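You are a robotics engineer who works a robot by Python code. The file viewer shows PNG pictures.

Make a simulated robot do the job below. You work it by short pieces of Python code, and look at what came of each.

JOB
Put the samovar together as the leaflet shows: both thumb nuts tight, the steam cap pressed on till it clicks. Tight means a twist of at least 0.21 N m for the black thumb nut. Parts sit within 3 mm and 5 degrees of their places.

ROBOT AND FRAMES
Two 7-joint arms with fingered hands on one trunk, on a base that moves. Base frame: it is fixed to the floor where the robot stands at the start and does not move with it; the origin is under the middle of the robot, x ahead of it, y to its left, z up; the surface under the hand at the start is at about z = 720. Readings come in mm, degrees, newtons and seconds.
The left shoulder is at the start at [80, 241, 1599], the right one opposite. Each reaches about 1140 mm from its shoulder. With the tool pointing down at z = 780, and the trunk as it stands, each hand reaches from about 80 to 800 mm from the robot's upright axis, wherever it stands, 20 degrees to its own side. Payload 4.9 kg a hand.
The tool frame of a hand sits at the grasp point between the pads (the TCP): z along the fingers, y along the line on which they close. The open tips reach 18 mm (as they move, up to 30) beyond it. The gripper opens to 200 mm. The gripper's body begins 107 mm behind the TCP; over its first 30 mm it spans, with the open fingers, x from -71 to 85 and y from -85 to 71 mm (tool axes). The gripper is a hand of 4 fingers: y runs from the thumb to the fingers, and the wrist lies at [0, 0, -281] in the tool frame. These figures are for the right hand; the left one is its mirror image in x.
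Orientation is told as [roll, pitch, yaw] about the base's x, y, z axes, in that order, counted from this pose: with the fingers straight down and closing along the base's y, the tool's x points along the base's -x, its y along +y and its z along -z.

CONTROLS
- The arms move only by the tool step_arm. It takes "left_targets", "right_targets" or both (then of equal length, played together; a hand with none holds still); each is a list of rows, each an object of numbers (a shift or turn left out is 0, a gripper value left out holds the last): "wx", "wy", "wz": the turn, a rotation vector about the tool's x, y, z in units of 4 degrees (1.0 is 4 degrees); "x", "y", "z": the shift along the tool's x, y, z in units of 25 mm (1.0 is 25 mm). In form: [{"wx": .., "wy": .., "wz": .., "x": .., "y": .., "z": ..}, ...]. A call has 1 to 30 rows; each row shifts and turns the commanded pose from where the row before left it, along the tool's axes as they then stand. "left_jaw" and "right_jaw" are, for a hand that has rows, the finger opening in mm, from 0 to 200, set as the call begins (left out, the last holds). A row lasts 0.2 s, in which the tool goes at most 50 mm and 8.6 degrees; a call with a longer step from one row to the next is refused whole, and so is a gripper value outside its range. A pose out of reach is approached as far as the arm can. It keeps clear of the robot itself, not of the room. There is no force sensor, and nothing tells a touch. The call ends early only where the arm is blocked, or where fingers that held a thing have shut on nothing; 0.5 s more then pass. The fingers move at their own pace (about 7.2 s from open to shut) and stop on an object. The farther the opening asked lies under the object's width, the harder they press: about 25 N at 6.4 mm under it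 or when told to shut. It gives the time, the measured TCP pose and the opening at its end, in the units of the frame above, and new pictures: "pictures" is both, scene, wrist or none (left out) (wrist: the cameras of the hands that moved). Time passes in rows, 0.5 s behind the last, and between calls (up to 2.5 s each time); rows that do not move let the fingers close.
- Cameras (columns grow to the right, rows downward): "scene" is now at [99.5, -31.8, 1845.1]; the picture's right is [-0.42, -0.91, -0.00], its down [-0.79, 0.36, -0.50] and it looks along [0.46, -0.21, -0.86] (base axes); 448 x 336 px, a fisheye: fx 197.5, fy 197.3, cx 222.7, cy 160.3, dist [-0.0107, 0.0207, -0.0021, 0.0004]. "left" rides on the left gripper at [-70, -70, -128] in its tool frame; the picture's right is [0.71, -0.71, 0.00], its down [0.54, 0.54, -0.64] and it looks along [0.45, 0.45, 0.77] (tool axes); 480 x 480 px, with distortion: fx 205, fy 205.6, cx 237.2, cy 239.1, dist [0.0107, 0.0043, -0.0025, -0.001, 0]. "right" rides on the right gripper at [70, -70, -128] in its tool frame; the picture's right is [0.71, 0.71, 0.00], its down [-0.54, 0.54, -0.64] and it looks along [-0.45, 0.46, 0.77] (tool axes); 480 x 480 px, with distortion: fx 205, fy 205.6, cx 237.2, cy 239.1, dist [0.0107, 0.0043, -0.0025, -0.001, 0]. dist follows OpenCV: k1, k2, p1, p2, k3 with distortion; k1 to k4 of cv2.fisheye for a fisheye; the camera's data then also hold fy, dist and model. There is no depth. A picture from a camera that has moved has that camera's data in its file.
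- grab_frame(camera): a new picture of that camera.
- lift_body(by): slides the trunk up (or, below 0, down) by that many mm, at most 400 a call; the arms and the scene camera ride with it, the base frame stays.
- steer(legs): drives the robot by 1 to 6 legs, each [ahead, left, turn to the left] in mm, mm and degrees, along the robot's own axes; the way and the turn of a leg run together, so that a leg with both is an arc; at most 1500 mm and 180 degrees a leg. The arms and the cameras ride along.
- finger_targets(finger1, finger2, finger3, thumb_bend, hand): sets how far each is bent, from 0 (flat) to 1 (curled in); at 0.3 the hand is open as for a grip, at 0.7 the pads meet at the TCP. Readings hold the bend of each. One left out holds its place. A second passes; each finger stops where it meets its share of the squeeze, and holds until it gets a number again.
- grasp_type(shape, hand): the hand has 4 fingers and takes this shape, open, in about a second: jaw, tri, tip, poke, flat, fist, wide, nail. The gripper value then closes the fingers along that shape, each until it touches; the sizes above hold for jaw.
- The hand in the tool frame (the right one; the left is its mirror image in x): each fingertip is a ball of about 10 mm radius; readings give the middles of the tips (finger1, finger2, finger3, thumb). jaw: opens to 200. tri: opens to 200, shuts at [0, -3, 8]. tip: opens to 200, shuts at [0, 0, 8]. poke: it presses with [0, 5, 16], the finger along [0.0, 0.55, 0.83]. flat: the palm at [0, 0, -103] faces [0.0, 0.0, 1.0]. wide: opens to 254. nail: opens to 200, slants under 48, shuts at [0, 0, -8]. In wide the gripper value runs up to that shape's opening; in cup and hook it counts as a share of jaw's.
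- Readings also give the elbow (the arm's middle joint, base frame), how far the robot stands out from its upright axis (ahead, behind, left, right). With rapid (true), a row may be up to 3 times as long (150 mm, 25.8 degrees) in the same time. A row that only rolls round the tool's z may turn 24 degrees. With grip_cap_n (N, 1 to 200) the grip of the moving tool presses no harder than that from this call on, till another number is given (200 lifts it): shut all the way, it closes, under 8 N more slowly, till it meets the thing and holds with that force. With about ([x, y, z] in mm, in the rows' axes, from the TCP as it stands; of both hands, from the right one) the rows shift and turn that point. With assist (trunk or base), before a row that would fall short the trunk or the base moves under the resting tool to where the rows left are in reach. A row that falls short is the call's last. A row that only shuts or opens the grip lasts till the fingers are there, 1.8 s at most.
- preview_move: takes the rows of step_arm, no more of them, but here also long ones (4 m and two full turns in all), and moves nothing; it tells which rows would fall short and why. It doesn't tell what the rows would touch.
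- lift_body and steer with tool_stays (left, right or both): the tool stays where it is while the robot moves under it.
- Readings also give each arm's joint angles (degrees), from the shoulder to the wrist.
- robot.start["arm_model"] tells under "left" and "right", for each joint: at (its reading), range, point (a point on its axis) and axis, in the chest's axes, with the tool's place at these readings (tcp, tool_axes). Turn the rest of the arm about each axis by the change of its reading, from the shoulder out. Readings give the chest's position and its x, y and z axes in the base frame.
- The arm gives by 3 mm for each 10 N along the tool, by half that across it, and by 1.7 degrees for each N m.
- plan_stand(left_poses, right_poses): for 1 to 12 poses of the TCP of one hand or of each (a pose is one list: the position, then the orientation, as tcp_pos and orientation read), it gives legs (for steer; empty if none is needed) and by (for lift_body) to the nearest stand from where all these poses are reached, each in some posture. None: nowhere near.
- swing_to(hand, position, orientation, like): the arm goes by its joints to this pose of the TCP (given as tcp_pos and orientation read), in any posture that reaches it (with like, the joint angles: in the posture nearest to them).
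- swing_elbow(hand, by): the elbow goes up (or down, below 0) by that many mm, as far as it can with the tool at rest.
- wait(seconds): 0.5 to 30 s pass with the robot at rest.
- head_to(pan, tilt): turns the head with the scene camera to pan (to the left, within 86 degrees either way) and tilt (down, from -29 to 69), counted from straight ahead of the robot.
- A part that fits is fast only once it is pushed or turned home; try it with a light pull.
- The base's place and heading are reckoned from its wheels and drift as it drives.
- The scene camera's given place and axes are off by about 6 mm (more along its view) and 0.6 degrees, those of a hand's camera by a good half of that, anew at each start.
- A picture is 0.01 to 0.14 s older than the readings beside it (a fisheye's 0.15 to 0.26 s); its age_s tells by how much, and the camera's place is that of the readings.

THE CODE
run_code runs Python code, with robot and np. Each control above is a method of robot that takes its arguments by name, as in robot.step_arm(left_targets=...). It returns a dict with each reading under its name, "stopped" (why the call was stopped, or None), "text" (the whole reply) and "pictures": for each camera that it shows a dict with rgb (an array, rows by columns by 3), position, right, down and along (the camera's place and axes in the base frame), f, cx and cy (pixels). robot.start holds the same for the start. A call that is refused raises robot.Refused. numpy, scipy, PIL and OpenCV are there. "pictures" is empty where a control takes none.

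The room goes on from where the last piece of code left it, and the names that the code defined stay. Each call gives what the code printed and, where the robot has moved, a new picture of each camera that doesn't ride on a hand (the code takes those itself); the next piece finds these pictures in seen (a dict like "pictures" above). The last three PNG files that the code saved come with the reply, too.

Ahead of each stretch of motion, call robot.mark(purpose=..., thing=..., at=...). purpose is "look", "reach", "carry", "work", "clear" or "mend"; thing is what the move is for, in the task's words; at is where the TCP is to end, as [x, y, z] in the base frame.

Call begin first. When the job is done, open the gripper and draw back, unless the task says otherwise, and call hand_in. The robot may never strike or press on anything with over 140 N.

Request:
begin()

```text
The code runs in /workdir/runs/start0.
time_s: 0.0
left_tcp_pos: [587.4, -20.8, 1042.1]
left_orientation: [0.1, 0.1, 0.0]
left_gripper_width: 200.1
left_shape: jaw
left_bend: [0.3, 0.3, 0.3, 0.3]
left_fingertips: [[-109.6, 0.5, 9.2], [0.1, 110.9, 7.7], [110.2, -0.5, 8.2], [0.1, -109.3, 8.7]]
left_joint angles: [-29.3, 17.7, 2.5, 97.5, -0.9, -115.1, 116.6]
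left_elbow: [233.5, 157.6, 1186.1]
right_tcp_pos: [447.4, -514.3, 967.3]
right_orientation: [0.0, -0.1, -0.1]
right_gripper_width: 200.1
right_shape: jaw
right_bend: [0.3, 0.3, 0.3, 0.3]
right_fingertips: [[108.5, -0.3, 8.5], [-0.1, 109.6, 7.5], [-109.0, 0.5, 8.0], [0.3, -109.5, 8.3]]
right_joint angles: [-11.4, 1.8, 49.2, 107.9, -1.4, -109.0, -128.2]
right_elbow: [127.9, -262.0, 1153.7]
trunk travel left (down, up): [-617.0, 223.0]
robot x, y, heading: [-4.7, -2.6, 0.2]
stands out: [708.0, 300.0, 345.0, 635.0]
chest position: [5.7, -2.6, 1599.6]
chest axes: [[1.0, 0.0, -0.0031], [0.0, 1.0, 0.0015], [0.0031, -0.0015, 1.0]]
head pan, tilt: [-24.5, 59.6]
at 0 s; pictures: scene
```

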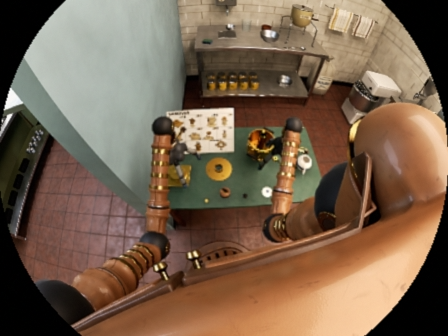

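```python
from PIL import Image
import cv2
print({k:v for k,v in robot.start.items() if k not in('pictures','text')})
P={}
for c in ['scene','left','right']:
    r=robot.grab_frame(camera=c)
    p=r['pictures'][c];P[c]=p
    print({k:v for k,v in p.items() if k!='rgb'})
    im=Image.fromarray(p['rgb'])
    if c=='scene':
        im=im.crop((150,90,330,225)).resize((1260,945),Image.LANCZOS)
    else: im=im.resize((960,960),Image.LANCZOS)
    im.save(c+'.png')
```

```text
{'stopped': None, 'time_s': 0.0, 'left_tcp_pos': [587.4, -20.8, 1042.1], 'left_orientation': [0.1, 0.1, 0.0], 'left_gripper_width': 200.1, 'left_shape': 'jaw', 'left_bend': [0.3, 0.3, 0.3, 0.3], 'left_fingertips': [[-109.6, 0.5, 9.2], [0.1, 110.9, 7.7], [110.2, -0.5, 8.2], [0.1, -109.3, 8.7]], 'left_joint angles': [-29.3, 17.7, 2.5, 97.5, -0.9, -115.1, 116.6], 'left_elbow': [233.5, 157.6, 1186.1], 'right_tcp_pos': [447.4, -514.3, 967.3], 'right_orientation': [0.0, -0.1, -0.1], 'right_gripper_width': 200.1, 'right_shape': 'jaw', 'right_bend': [0.3, 0.3, 0.3, 0.3], 'right_fingertips': [[108.5, -0.3, 8.5], [-0.1, 109.6, 7.5], [-109.0, 0.5, 8.0], [0.3, -109.5, 8.3]], 'right_joint angles': [-11.4, 1.8, 49.2, 107.9, -1.4, -109.0, -128.2], 'right_elbow': [127.9, -262.0, 1153.7], 'trunk travel left (down, up)': [-617.0, 223.0], 'robot x, y, heading': [-4.7, -2.6, 0.2], 'stands out': [708.0, 300.0, 345.0, 635.0], 'chest position': [5.7, -2.6, 1599.6], 'chest axes': [[1.0, 0.0, -0.0031], [0.0, 1.0, 0.0015], [0.0031, -0.0015, 1.0]], 'head pan, tilt': [-24.5, 59.6], 'arm_model': {'left': {'at': [-29.3, 17.74, 2.47, 97.47, -0.86, -115.08, 116.57], 'range': [[-107.0, 107.0], [-66.0, 124.0], [-147.0, 147.0], [2.0, 147.0], [-164.0, 164.0], [-115.0, 115.0], [-172.0, 172.0]], 'point': [[74.8, 243.5, 110.3], [75.1, 243.3,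 0.0], [111.1, 223.1, -127.6], [230.4, 158.3, -412.7], [352.7, 96.4, -393.5], [579.5, -17.1, -273.1], [579.8, -17.3, -343.1]], 'axis': [[-0.0031, 0.0015, 1.0], [-0.4894, -0.8721, -0.0002], [-0.2686, 0.1505, 0.9514], [-0.4532, -0.8913, 0.0131], [-0.8078, 0.4044, -0.4287], [-0.4474, -0.8943, -0.0005], [-0.0051, 0.002, 1.0]], 'slides': [False, False, False, False, False, False, False], 'tcp': [580.9, -17.7, -553.8], 'tool_axes': [[-1.0, 0.0002, -0.0051], [0.0002, 1.0, -0.002], [0.0051, -0.002, -1.0]]}, 'right': {'at': [-11.4, 1.84, 49.18, 107.91, -1.42, -108.97, -128.24], 'range': [[-107.0, 107.0], [-66.0, 124.0], [-147.0, 147.0], [2.0, 147.0], [-164.0, 164.0], [-115.0, 115.0], [-172.0, 172.0]], 'point': [[74.8, -238.4, 111.0], [75.1, -238.6, 0.7], [79.7, -237.9, -133.3], [123.2, -261.8, -445.2], [232.5, -346.6, -440.6], [440.6, -510.6, -347.8], [440.9, -510.8, -417.8]], 'axis': [[0.0031, -0.0015, -1.0], [0.1977, -0.9803, 0.0021], [0.0345, 0.0049, -0.9994], [-0.6122, -0.7903, -0.0249], [0.7411, -0.5845, 0.3305], [-0.6188, -0.7855, -0.0015], [0.0053, -0.0023, -1.0]], 'slides': [False, False, False, False, False, False, False], 'tcp': [442.1, -511.3, -628.5], 'tool_axes': [[-1.0, -0.0001, -0.0053], [-0.0001, 1.0, -0.0023], [0.0053, -0.0023, -1.0]]}}}
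{'position': array([  99.5,  -31.8, 1845.1]), 'right': array([-4.152e-01, -9.097e-01, -1.000e-04]), 'down': array([-0.7858,  0.3587, -0.5039]), 'along': array([ 0.4584, -0.2091, -0.8638]), 'f': 197.5, 'cx': 222.7, 'cy': 160.3, 'fy': 197.3, 'dist': array([-0.0107,  0.0207, -0.0021,  0.0004]), 'model': 'fisheye', 'age_s': 0.231}
{'position': array([ 657.5,  -89.5, 1170.5]), 'right': array([-0.7074, -0.7069,  0.001 ]), 'down': array([-0.5398,  0.5411,  0.645 ]), 'along': array([-0.4565,  0.4557, -0.7643]), 'f': 205.0, 'cx': 237.2, 'cy': 239.1, 'fy': 205.6, 'dist': array([ 0.0107,  0.0043, -0.0025, -0.001 ,  0.    ]), 'model': 'radial', 'age_s': 0.042}
{'position': array([ 377.4, -584.8, 1094.8]), 'right': array([-0.7068,  0.7074,  0.0011]), 'down': array([0.5422, 0.5408, 0.6431]), 'along': array([ 0.4543,  0.4551, -0.7658]), 'f': 205.0, 'cx': 237.2, 'cy': 239.1, 'fy': 205.6, 'dist': array([ 0.0107,  0.0043, -0.0025, -0.001 ,  0.    ]), 'model': 'radial', 'age_s': 0.038}
at 0 s; pictures: scene.png, left.png, right.png
```

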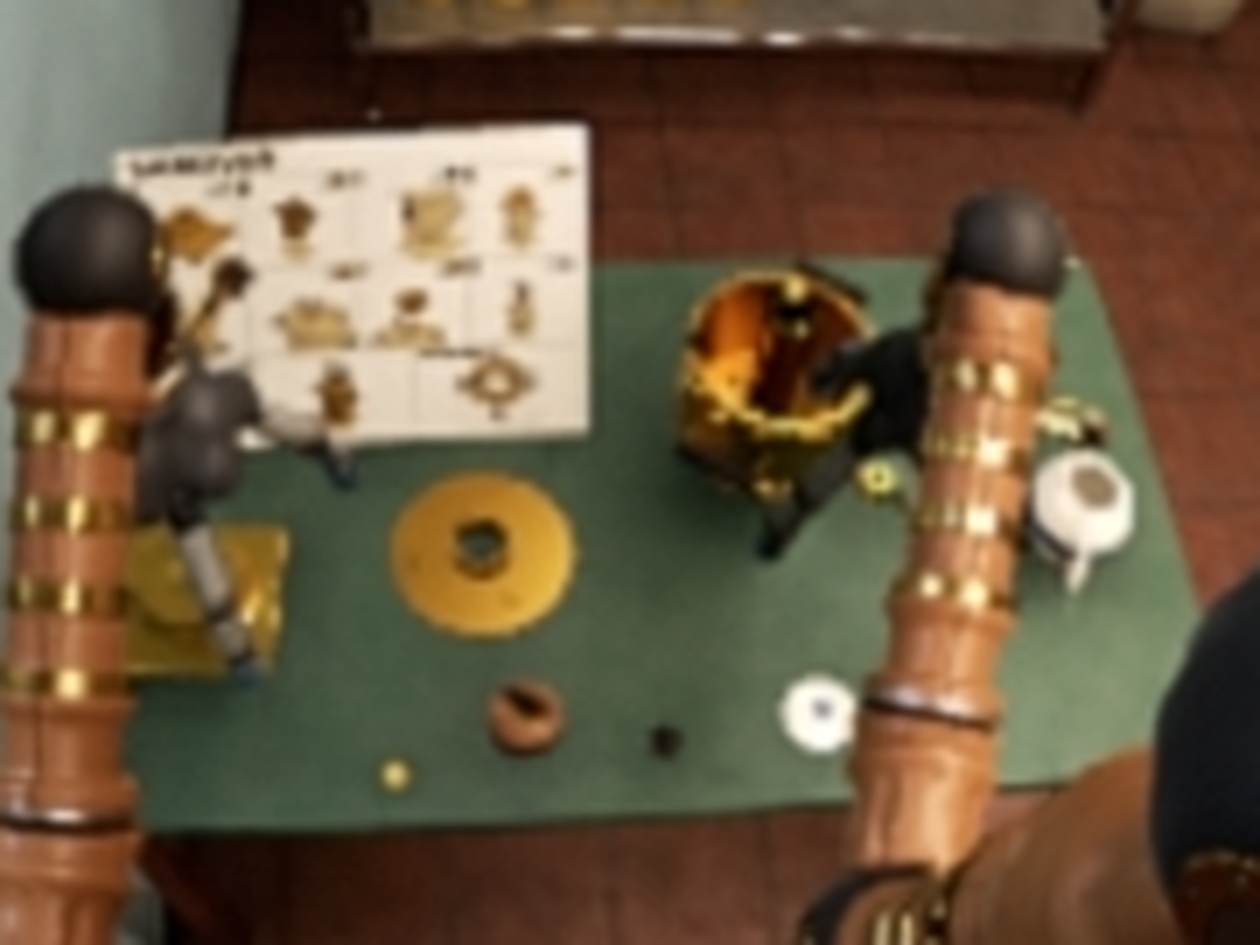

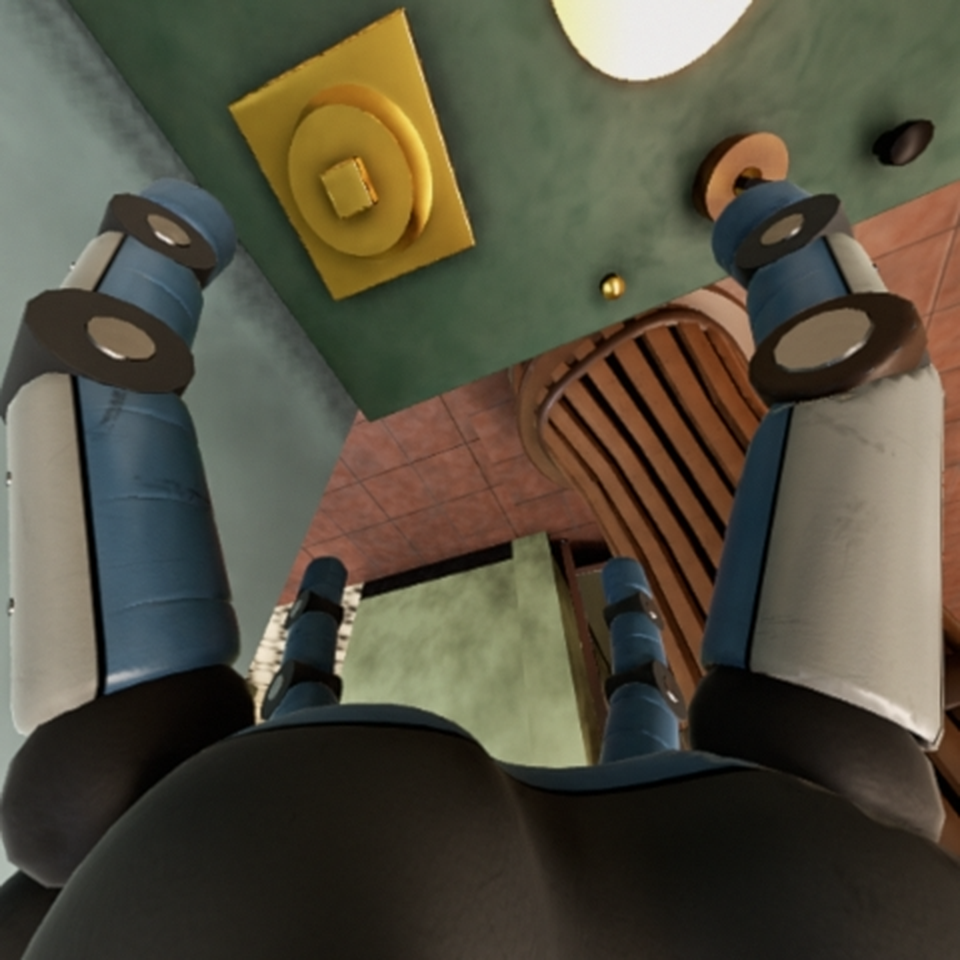

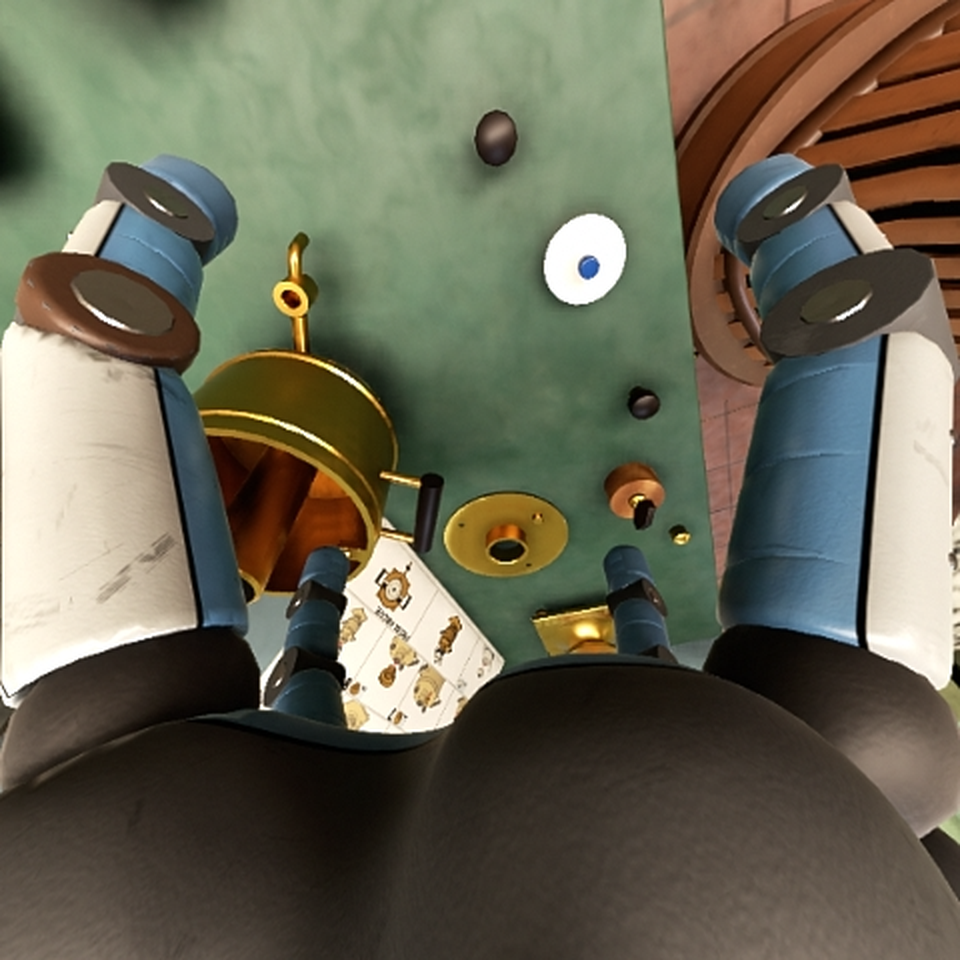

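```python
from scipy.spatial.transform import Rotation as Rot
from PIL import ImageDraw
def K(p): return np.array([[p['f'],0,p['cx']],[0,p.get('fy',p['f']),p['cy']],[0,0,1.]])
def Rc(p):
    M=np.array([p['right'],p['down'],p['along']]).T
    u,s,vt=np.linalg.svd(M); return u@vt
def ray(p,uv):
    uv=np.array(uv,float).reshape(-1,1,2)
    if p['model']=='fisheye': n=cv2.fisheye.undistortPoints(uv,K(p),np.array(p['dist'],float))
    else: n=cv2.undistortPoints(uv,K(p),np.array(p['dist'],float))
    n=n.reshape(-1,2); d=np.c_[n,np.ones(len(n))]@Rc(p).T
    d/=np.linalg.norm(d,axis=1)[:,None]
    return d if len(d)>1 else d[0]
def onz(p,uv,z):
    d=np.atleast_2d(ray(p,uv)); o=np.array(p['position'])
    X=o+d*((z-o[2])/d[:,2])[:,None]
    return X if len(X)>1 else X[0]
def proj(p,X):
    X=np.atleast_2d(np.array(X,float)); c=(X-np.array(p['position']))@Rc(p)
    if p['model']=='fisheye': uv,_=cv2.fisheye.projectPoints(c.reshape(-1,1,3),np.zeros(3),np.zeros(3),K(p),np.array(p['dist'],float))
    else: uv,_=cv2.projectPoints(c.reshape(-1,1,3),np.zeros(3),np.zeros(3),K(p),np.array(p['dist'],float))
    uv=uv.reshape(-1,2); return uv if len(uv)>1 else uv[0]
def tri(*obs):
    A=np.zeros((3,3));b=np.zeros(3);L=[]
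    for p,uv in obs:
        d=ray(p,uv);o=np.array(p['position']);M=np.eye(3)-np.outer(d,d);A+=M;b+=M@o;L.append((M,o))
    X=np.linalg.solve(A,b)
    return X.round(1),[round(float(np.linalg.norm(M@(X-o))),1) for M,o in L]
np.set_printoptions(suppress=True,precision=2,linewidth=150)
S0,L0,R0=P['scene'],P['left'],P['right']
sc=lambda x,y:(150+(x+.5)/7-.5,90+(y+.5)/7-.5)
h=lambda x,y:((x+.5)/2-.5,(y+.5)/2-.5)
print('cap',tri((S0,sc(396,775)),(L0,h(612,286)),(R0,h(680,536))))
print('nut1',tri((S0,sc(665,740)),(L0,h(908,142)),(R0,h(645,404))))
print('lid top',tri((S0,sc(482,545)),(R0,h(507,548))))
print('wlid knob',tri((S0,sc(822,708)),(R0,h(589,267))))
print('keyholder',tri((S0,sc(527,712)),(L0,h(748,178)),(R0,h(637,497))))
for n,xy in dict(tl=(115,150),tr=(587,125),br=(590,432),bl=(240,447),tabFR=(1085,260),tabN=(500,828),tabNL=(150,830),tabNR=(1050,785),teapot=(1085,510),crown=(1070,420),base=(285,530),base2=(270,675),body=(775,440)).items():
    print(n,onz(S0,sc(*xy),720))
for xy in [(404,9),(230,107),(336,299),(474,244),(370,420)]: print(onz(L0,h(*xy),725))
print('nut2',onz(R0,h(496,137),745))
print('tap',tri((S0,sc(877,477)),(R0,h(291,299))))
print('leaflet BL',onz(R0,h(505,660),720))
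def crop(p,x0,y0,x1,y1,s,name=None,grid=0,gamma=1):
    a=p['rgb']
    if gamma!=1: a=(255*(a/255.)**gamma).astype(np.uint8)
    im=Image.fromarray(a).crop((x0,y0,x1,y1)).resize((int((x1-x0)*s),int((y1-y0)*s)),Image.BICUBIC)
    if grid:
        d=ImageDraw.Draw(im)
        for x in range((x0//grid+1)*grid,x1,grid):
            X=(x-x0+.5)*s; d.line([X,0,X,8],fill='red'); d.text((X+2,8),str(x),fill='red')
            for y in range((y0//grid+1)*grid,y1,grid):
                Y=(y-y0+.5)*s; d.ellipse([X-1,Y-1,X+1,Y+1],fill='red')
        for y in range((y0//grid+1)*grid,y1,grid):
            Y=(y-y0+.5)*s; d.line([0,Y,8,Y],fill='red'); d.text((10,Y-4),str(y),fill='red')
    if name: im.save(name)
    return im
crop(R0,160,250,270,375,8,'a.png')
crop(R0,210,180,360,330,7,'b.png')
```

```text
cap (array([ 476.9, -101. ,  728.7]), [5.9, 2.7, 4.0])
nut1 (array([ 406.4, -320.9,  742.9]), [6.6, 2.9, 4.9])
lid top (array([ 650. , -253.5,  733.6]), [2.5, 2.5])
wlid knob (array([ 375.8, -459.3,  733.9]), [4.8, 4.8])
keyholder (array([ 476. , -223.6,  748.5]), [6.9, 2.8, 5.2])
tl [1315.87  -75.74  720.  ]
tr [1110.11 -588.    720.  ]
br [ 729.66 -402.53  720.  ]
bl [856.19 -85.5  720.  ]
tabFR [  707.78 -1023.11   720.  ]
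tabN [ 405.67 -160.41  720.  ]
tabNL [522.52 116.76 720.  ]
tabNR [ 224.12 -616.75  720.  ]
teapot [ 444.21 -815.71  720.  ]
crown [ 538.82 -866.55  720.  ]
base [750.42 -94.99 720.  ]
base2 [617.27 -31.55 720.  ]
body [ 646.58 -564.08  720.  ]
[736.06 -97.53 725.  ]
[801.67  41.18 725.  ]
[664.08 106.28 725.  ]
[598.51 -30.07 725.  ]
[553.89 201.41 725.  ]
nut2 [ 370.39 -571.57  745.  ]
tap (array([ 550.9, -615.2,  757.6]), [1.0, 1.0])
leaflet BL [876.48  -4.6  720.  ]
at 0 s; pictures: a.png, b.png
```

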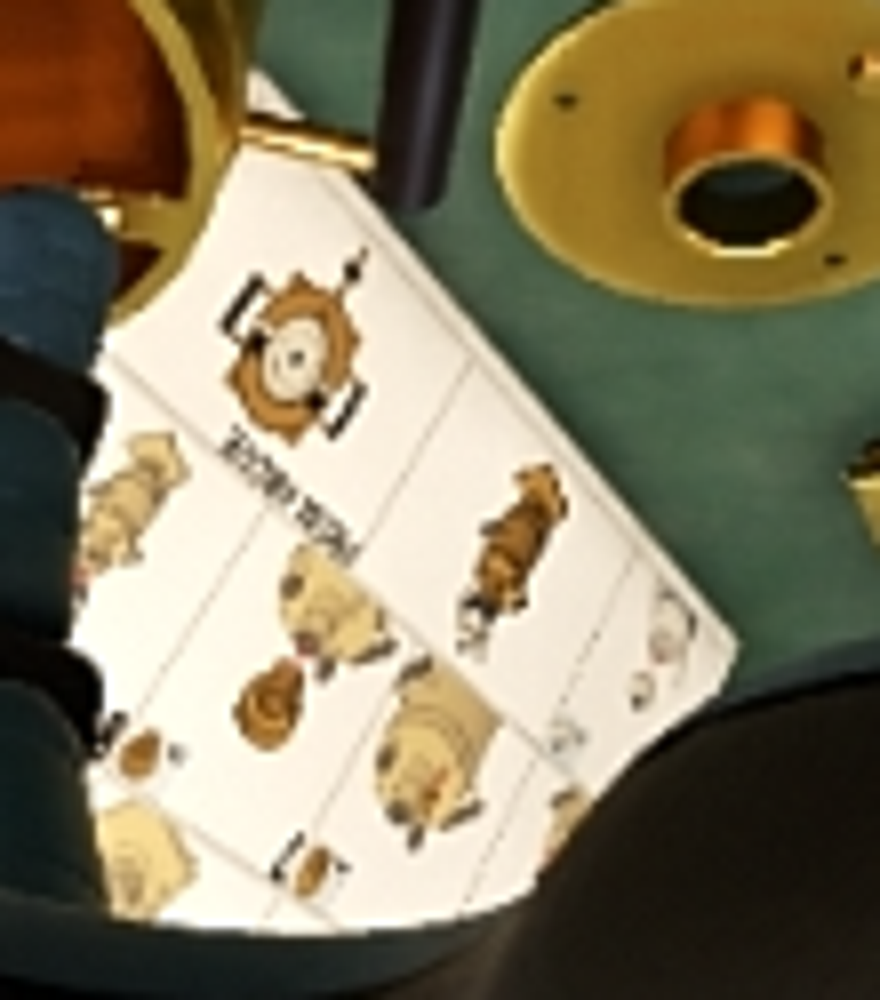

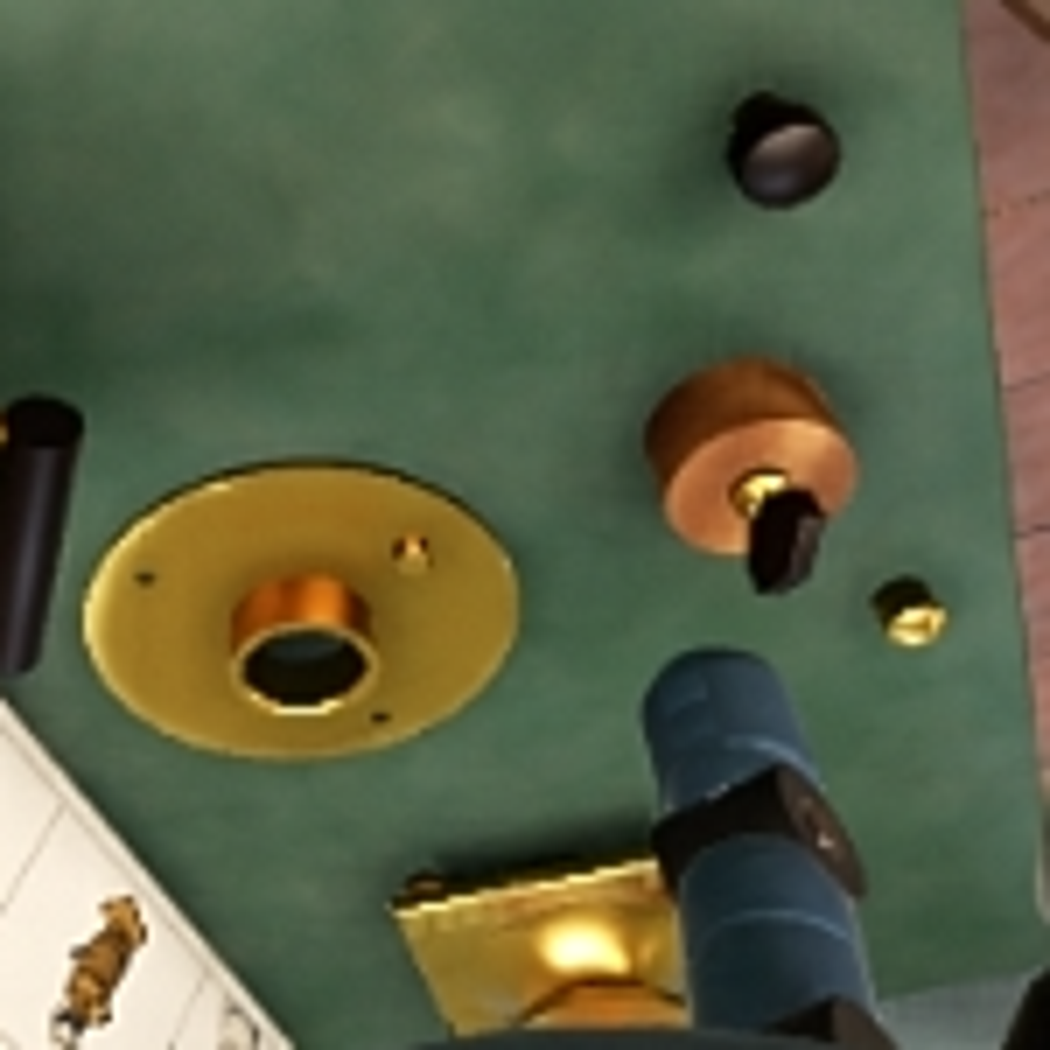

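```python
from scipy.spatial.transform import Slerp
RT0=np.diag([-1.,1,-1])
def Rof(rpy): return Rot.from_euler('xyz',rpy,degrees=True).as_matrix()@RT0
def rpy(R): return Rot.from_matrix(R@RT0).as_euler('xyz',degrees=True)
def Rz(a): return Rot.from_euler('z',a,degrees=True).as_matrix()
def Rv(v): return Rot.from_rotvec(np.radians(v)).as_matrix()
def ori(yaw,tilt=0,az=0):
    # fingers lean by tilt toward azimuth az
    a=np.radians(az); return Rv(tilt*np.array([np.sin(a),-np.cos(a),0]))@Rof([0,0,yaw])
last=dict(robot.start)
CMD={s:(np.array(last[s+'_tcp_pos']),Rof(last[s+'_orientation'])) for s in('left','right')}
def meas(s): return np.array(last[s+'_tcp_pos']),Rof(last[s+'_orientation'])
def path(start,wps,v=40,w=8,n=None,blend=40,ease=True):
    pts=[start]+[(np.array(p,float),R) for p,R in wps]
    for i in range(1,len(pts)):
        if pts[i][1] is None: pts[i]=(pts[i][0],pts[i-1][1])
    c=[0]
    for a,b in zip(pts,pts[1:]):
        c.append(c[-1]+max(np.linalg.norm(b[0]-a[0])/v,np.degrees(Rot.from_matrix(a[1].T@b[1]).magnitude())/w,1e-6))
    c=np.array(c); sl=Slerp(c,Rot.from_matrix([q[1] for q in pts])); PP=np.array([q[0] for q in pts])
    N=n or max(1,int(np.ceil(c[-1]+(1 if ease and c[-1]>2 else 0))))
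    wt=np.ones(N)
    if ease and N>3: wt[0]=wt[-1]=.5
    s=np.cumsum(wt)/wt.sum()*c[-1]; s[-1]=c[-1]
    f=lambda t:np.array([np.interp(t,c,PP[:,k]) for k in range(3)])
    out=[]
    for t in s:
        b=min(blend/v,t,c[-1]-t)
        out.append((np.mean([f(t+e) for e in np.linspace(-b,b,9)],0),sl(min(t,c[-1])).as_matrix()))
    return out
def rows_of(start,poses):
    p,R=start;rows=[]
    for q,Q in poses:
        d=R.T@(q-p)/25; w=np.degrees(Rot.from_matrix(R.T@Q).as_rotvec())/4
        rows.append({k:float(round(x,5)) for k,x in zip(('x','y','z','wx','wy','wz'),[*d,*w]) if abs(x)>2e-5})
        if not rows[-1]: rows[-1]={'x':0.0}
        p,R=q,Q
    return rows
def upd(r):
    last.update({k:v for k,v in r.items() if k!='pictures'}); return r
def show(s):
    p,R=meas(s)
    print(s,'t',last['time_s'],'pos',p,'ori',last[s+'_orientation'],'err',(p-CMD[s][0]).round(1),np.degrees(Rot.from_matrix(R@CMD[s][1].T).as_rotvec()).round(2),'w',last[s+'_gripper_width'],'stop',last['stopped'])
    print('   q',last[s+'_joint angles'],'tips',last[s+'_fingertips'],'chest',last['chest position'])
def prev(s,wps,**k):
    ps=path(CMD[s],wps,**k)
    if len(ps)>30: ps=path(CMD[s],wps,**{**k,'n':30})
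    r=robot.preview_move(**{s+'_targets':rows_of(CMD[s],ps)}); print(len(ps),r['text']); return r
def run(pl,jaw={},pic='wrist',**kw):
    n=max(len(x) for x in pl.values()); r=None
    for i in range(0,n,30):
        a={}
        for s,ps in pl.items():
            a[s+'_targets']=rows_of(CMD[s],ps[i:i+30])
            if jaw.get(s) is not None and i==0: a[s+'_jaw']=float(jaw[s])
        if pic and i+30>=n: a['pictures']=pic
        r=upd(robot.step_arm(**a,**kw))
        for s,ps in pl.items(): CMD[s]=ps[i:i+30][-1]
        if r['stopped']:
            print('STOPPED',r['text'])
            for s in pl: CMD[s]=meas(s)
            break
    for s in pl: show(s)
    return r
def go(s,wps,jaw=None,pic=None,v=40,w=8,n=None,blend=40,ease=True,**kw):
    return run({s:path(CMD[s],wps,v,w,n,blend,ease)},{s:jaw},pic,**kw)
PIC={}
def snap(c,name,s=2,save=True):
    r=robot.grab_frame(camera=c); p=r['pictures'][c]
    if c!='scene': p['tcp']=meas(c); p['tips']=last[c+'_fingertips']
    PIC[name]=p
    if save: crop(p,0,0,p['rgb'].shape[1],p['rgb'].shape[0],s,name+'.png')
    return p
prev('left',[((800,-205,985),ori(-156,28,-21))])
```

```text
21 every row is in reach
left fingertips at the last pose, as now bent (base frame): [[711.0, -253.0, 942.0], [839.0, -303.0, 1016.0], [894.0, -157.0, 1016.0], [766.0, -108.0, 942.0]]
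at 0 s; pictures: scene
```

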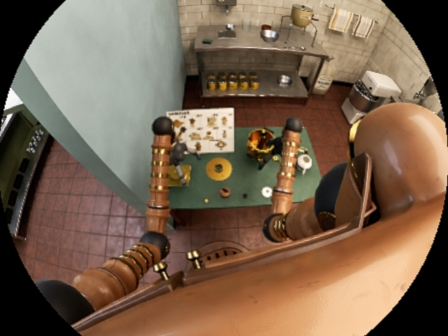

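```python
robot.mark(purpose='look',thing='leaflet',at=[800,-205,985])
go('left',[((800,-205,985),ori(-156,28,-21))])
L1=snap('left','L1',3)
```

```text
left t 5.3 pos [ 797.9 -203.5  986.8] ori [20.7, 19.4, -152.6] err [-2.1  1.5  1.8] [-0.07 -0.05 -0.19] w 200.1 stop None
   q [-18.5, 38.6, -31.1, 56.3, 7.1, -64.6, -19.6] tips [[-109.6, 0.5, 9.2], [0.1, 110.9, 7.7], [110.2, -0.5, 8.2], [0.1, -109.3, 8.7]] chest [5.5, -3.6, 1599.7]
at 5 s; pictures: scene, L1.png
```

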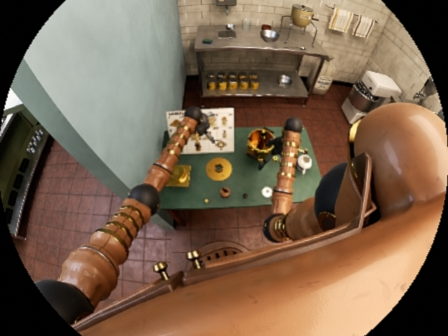

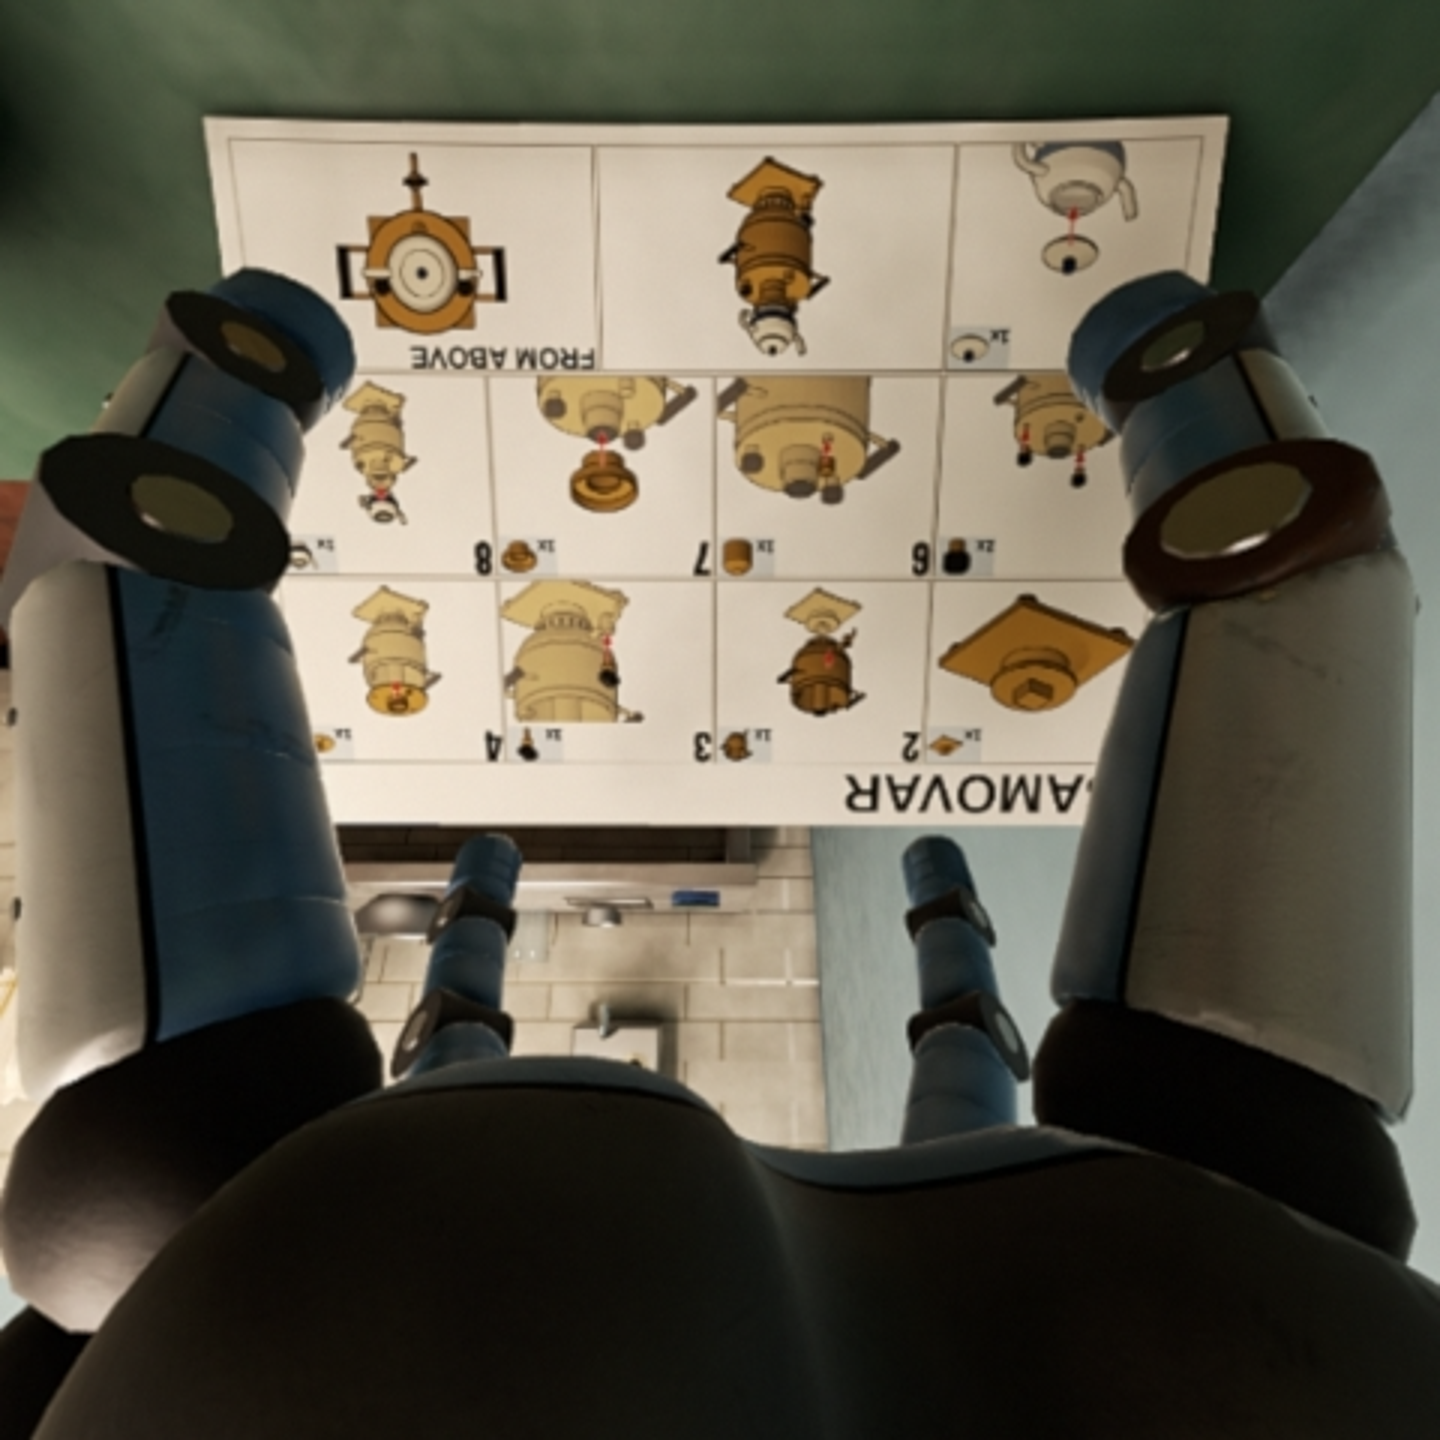

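```python
def snapN(c,name,N=6,s=2,save=True):
    p=snap(c,name,s,False); A=[p['rgb'].astype(float)]
    for i in range(N-1): A.append(robot.grab_frame(camera=c)['pictures'][c]['rgb'].astype(float))
    p['rgb']=np.mean(A,0).round().astype(np.uint8); p['noise']=np.std(A,0).mean()
    if save: crop(p,0,0,p['rgb'].shape[1],p['rgb'].shape[0],s,name+'.png')
    return p
L1=snapN('left','L1',4,save=False); print(L1['noise'])
crop(L1,100,40,290,130,8).rotate(180).save('a.png')
crop(L1,90,120,240,260,9).rotate(180).save('b.png')
crop(L1,235,120,385,260,9).rotate(180).save('c.png')
print(robot.grab_frame(camera='scene')['text'])
```

```text
3.9196176968877934
taken
at 5 s; pictures: a.png, b.png, c.png
```

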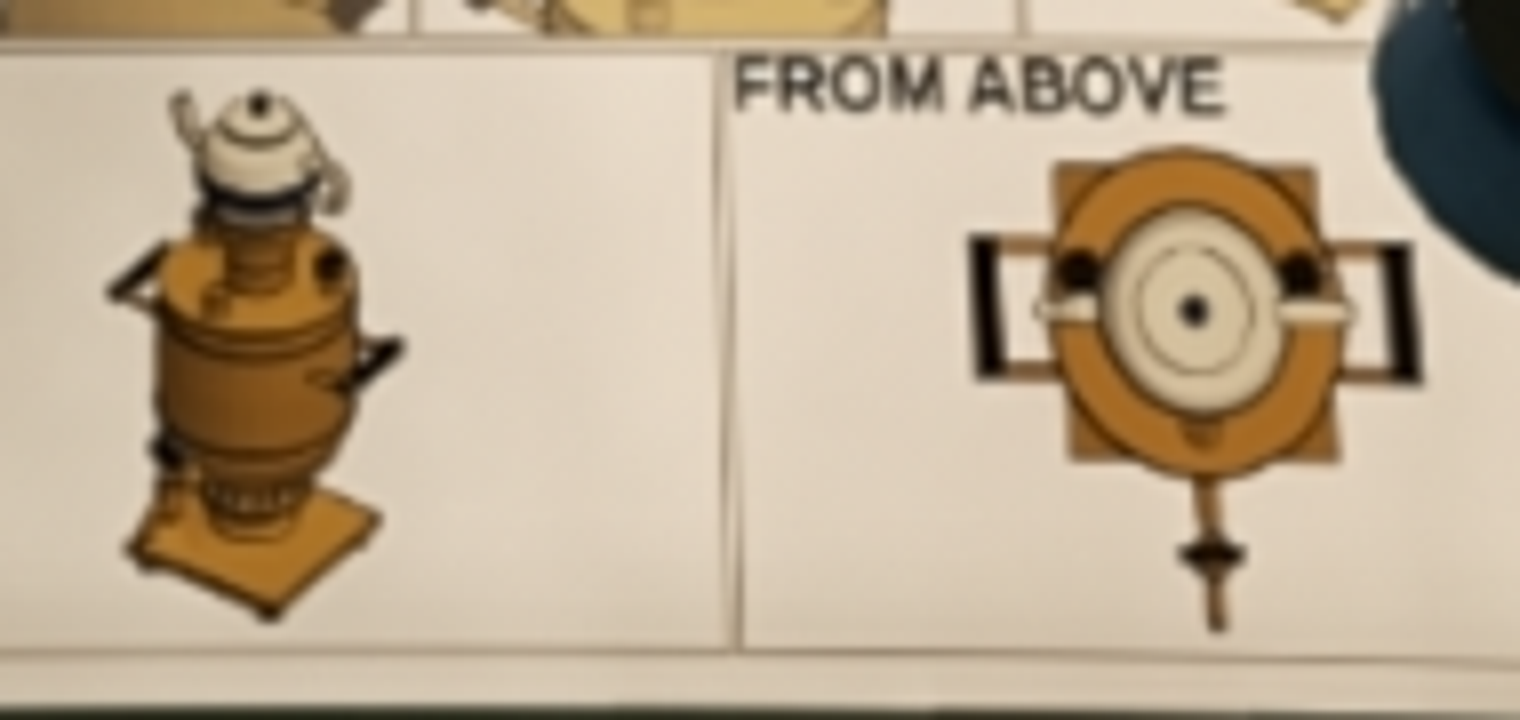

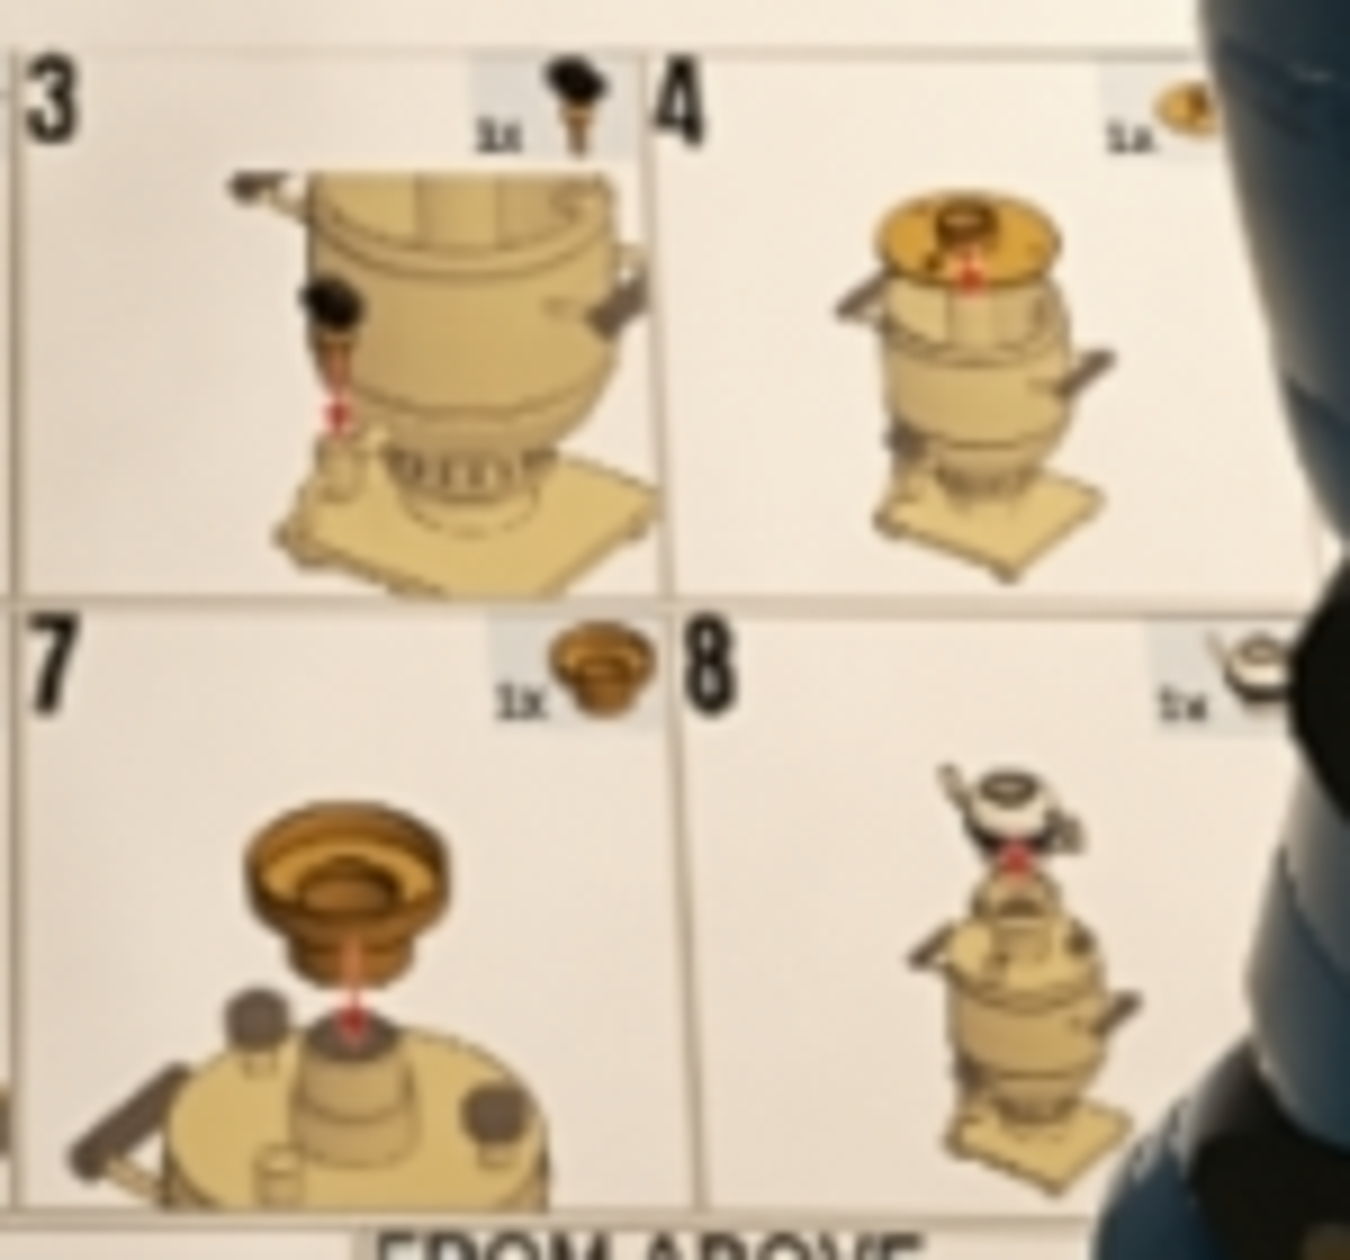

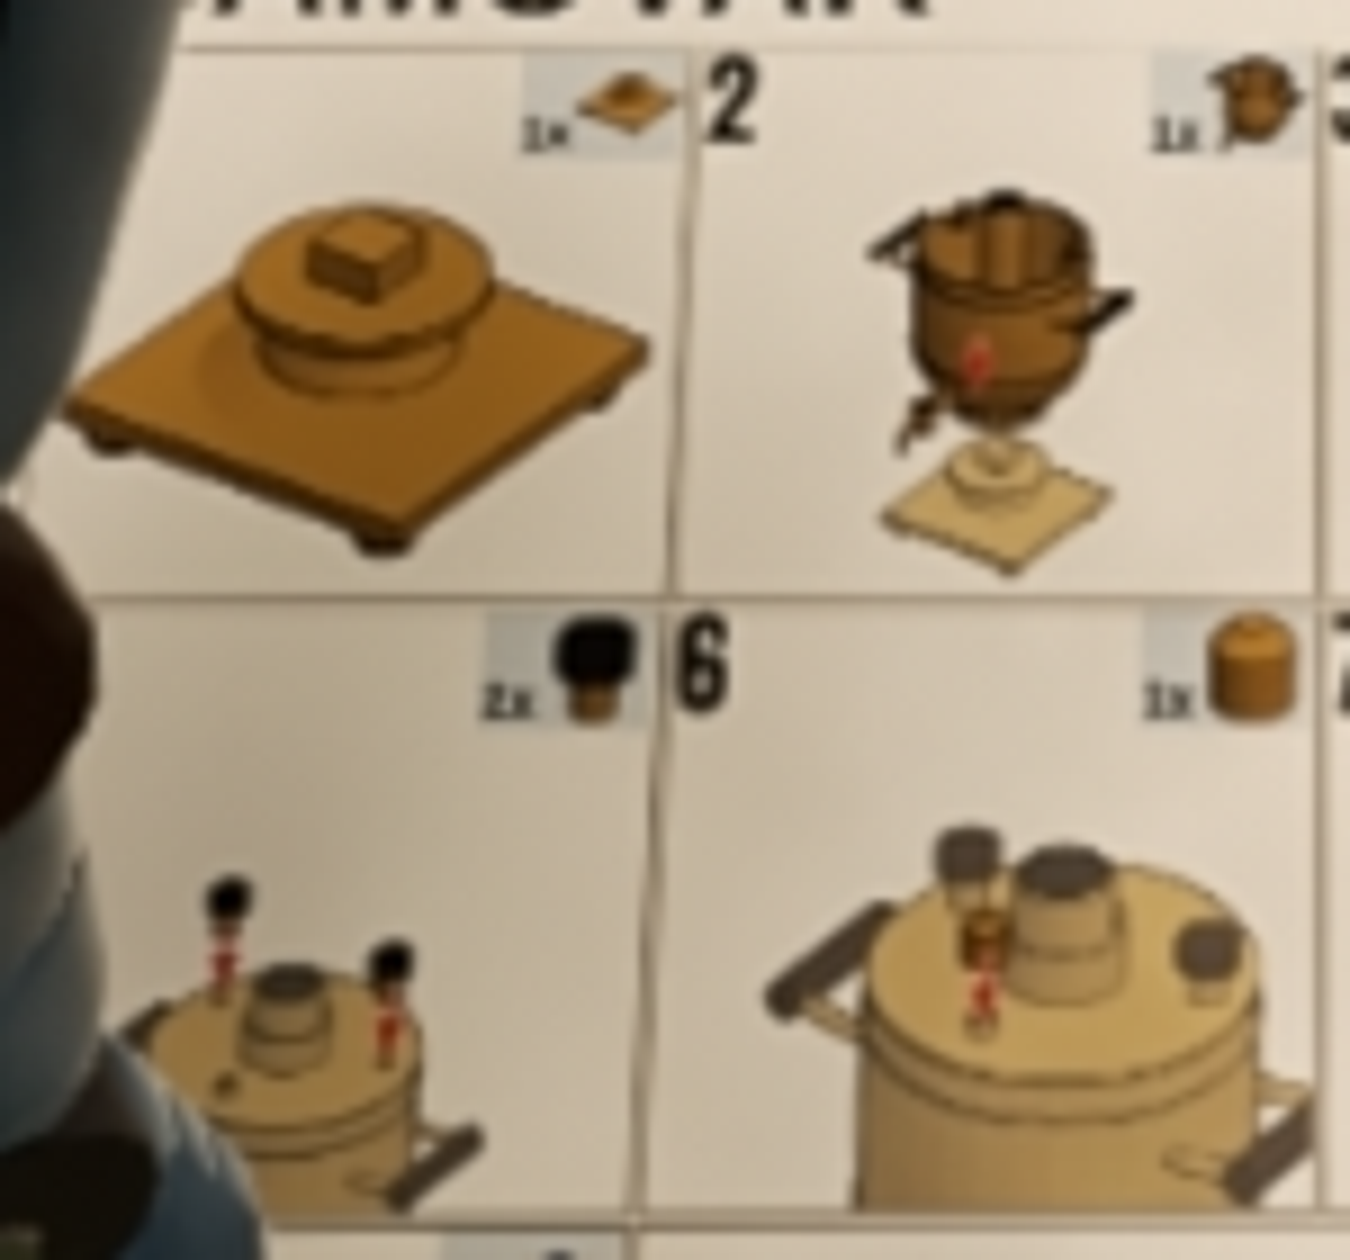

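```python
S1=snapN('scene','S1',6,save=False); R0=snapN('right','R0',6,save=False)
L0['tcp']=(np.array(robot.start['left_tcp_pos']),Rof(robot.start['left_orientation']));PIC['L0']=L0
print(R0['position'],last['right_tcp_pos'],last['right_orientation'],last['robot x, y, heading'])
crop(S1,0,40,340,280,4,'a.png',20)
crop(R0,80,100,240,320,6,'b.png',10,0.8)
crop(L0,100,0,250,160,8,'c.png',10)
def tool_plane(p,uv,ax,val):
    t,R=p['tcp']; o=R.T@(p['position']-t); d=R.T@ray(p,uv); return o+d*(val-o[ax])/d[ax]
for uv in [(168,198),(110,305)]: print(tool_plane(R0,h(*uv),0,12))
for uv in [(787,198),(838,305)]: print(tool_plane(R0,h(*uv),1,-12))
for uv in [(297,602),(278,682)]: print(tool_plane(R0,h(*uv),1,-12))
```

```text
[ 377.5 -584.9 1094.7] [447.3, -514.3, 967.1] [0.1, 0.0, -0.1] [-4.7, -2.6, 0.2]
[  12.   -110.57  -14.69]
[ 12.   -96.71 -57.43]
[111.1  -12.   -15.37]
[ 96.64 -12.   -56.6 ]
[-102.7   -12.    -20.19]
[-90.8  -12.   -59.41]
at 5 s; pictures: a.png, b.png, c.png
```

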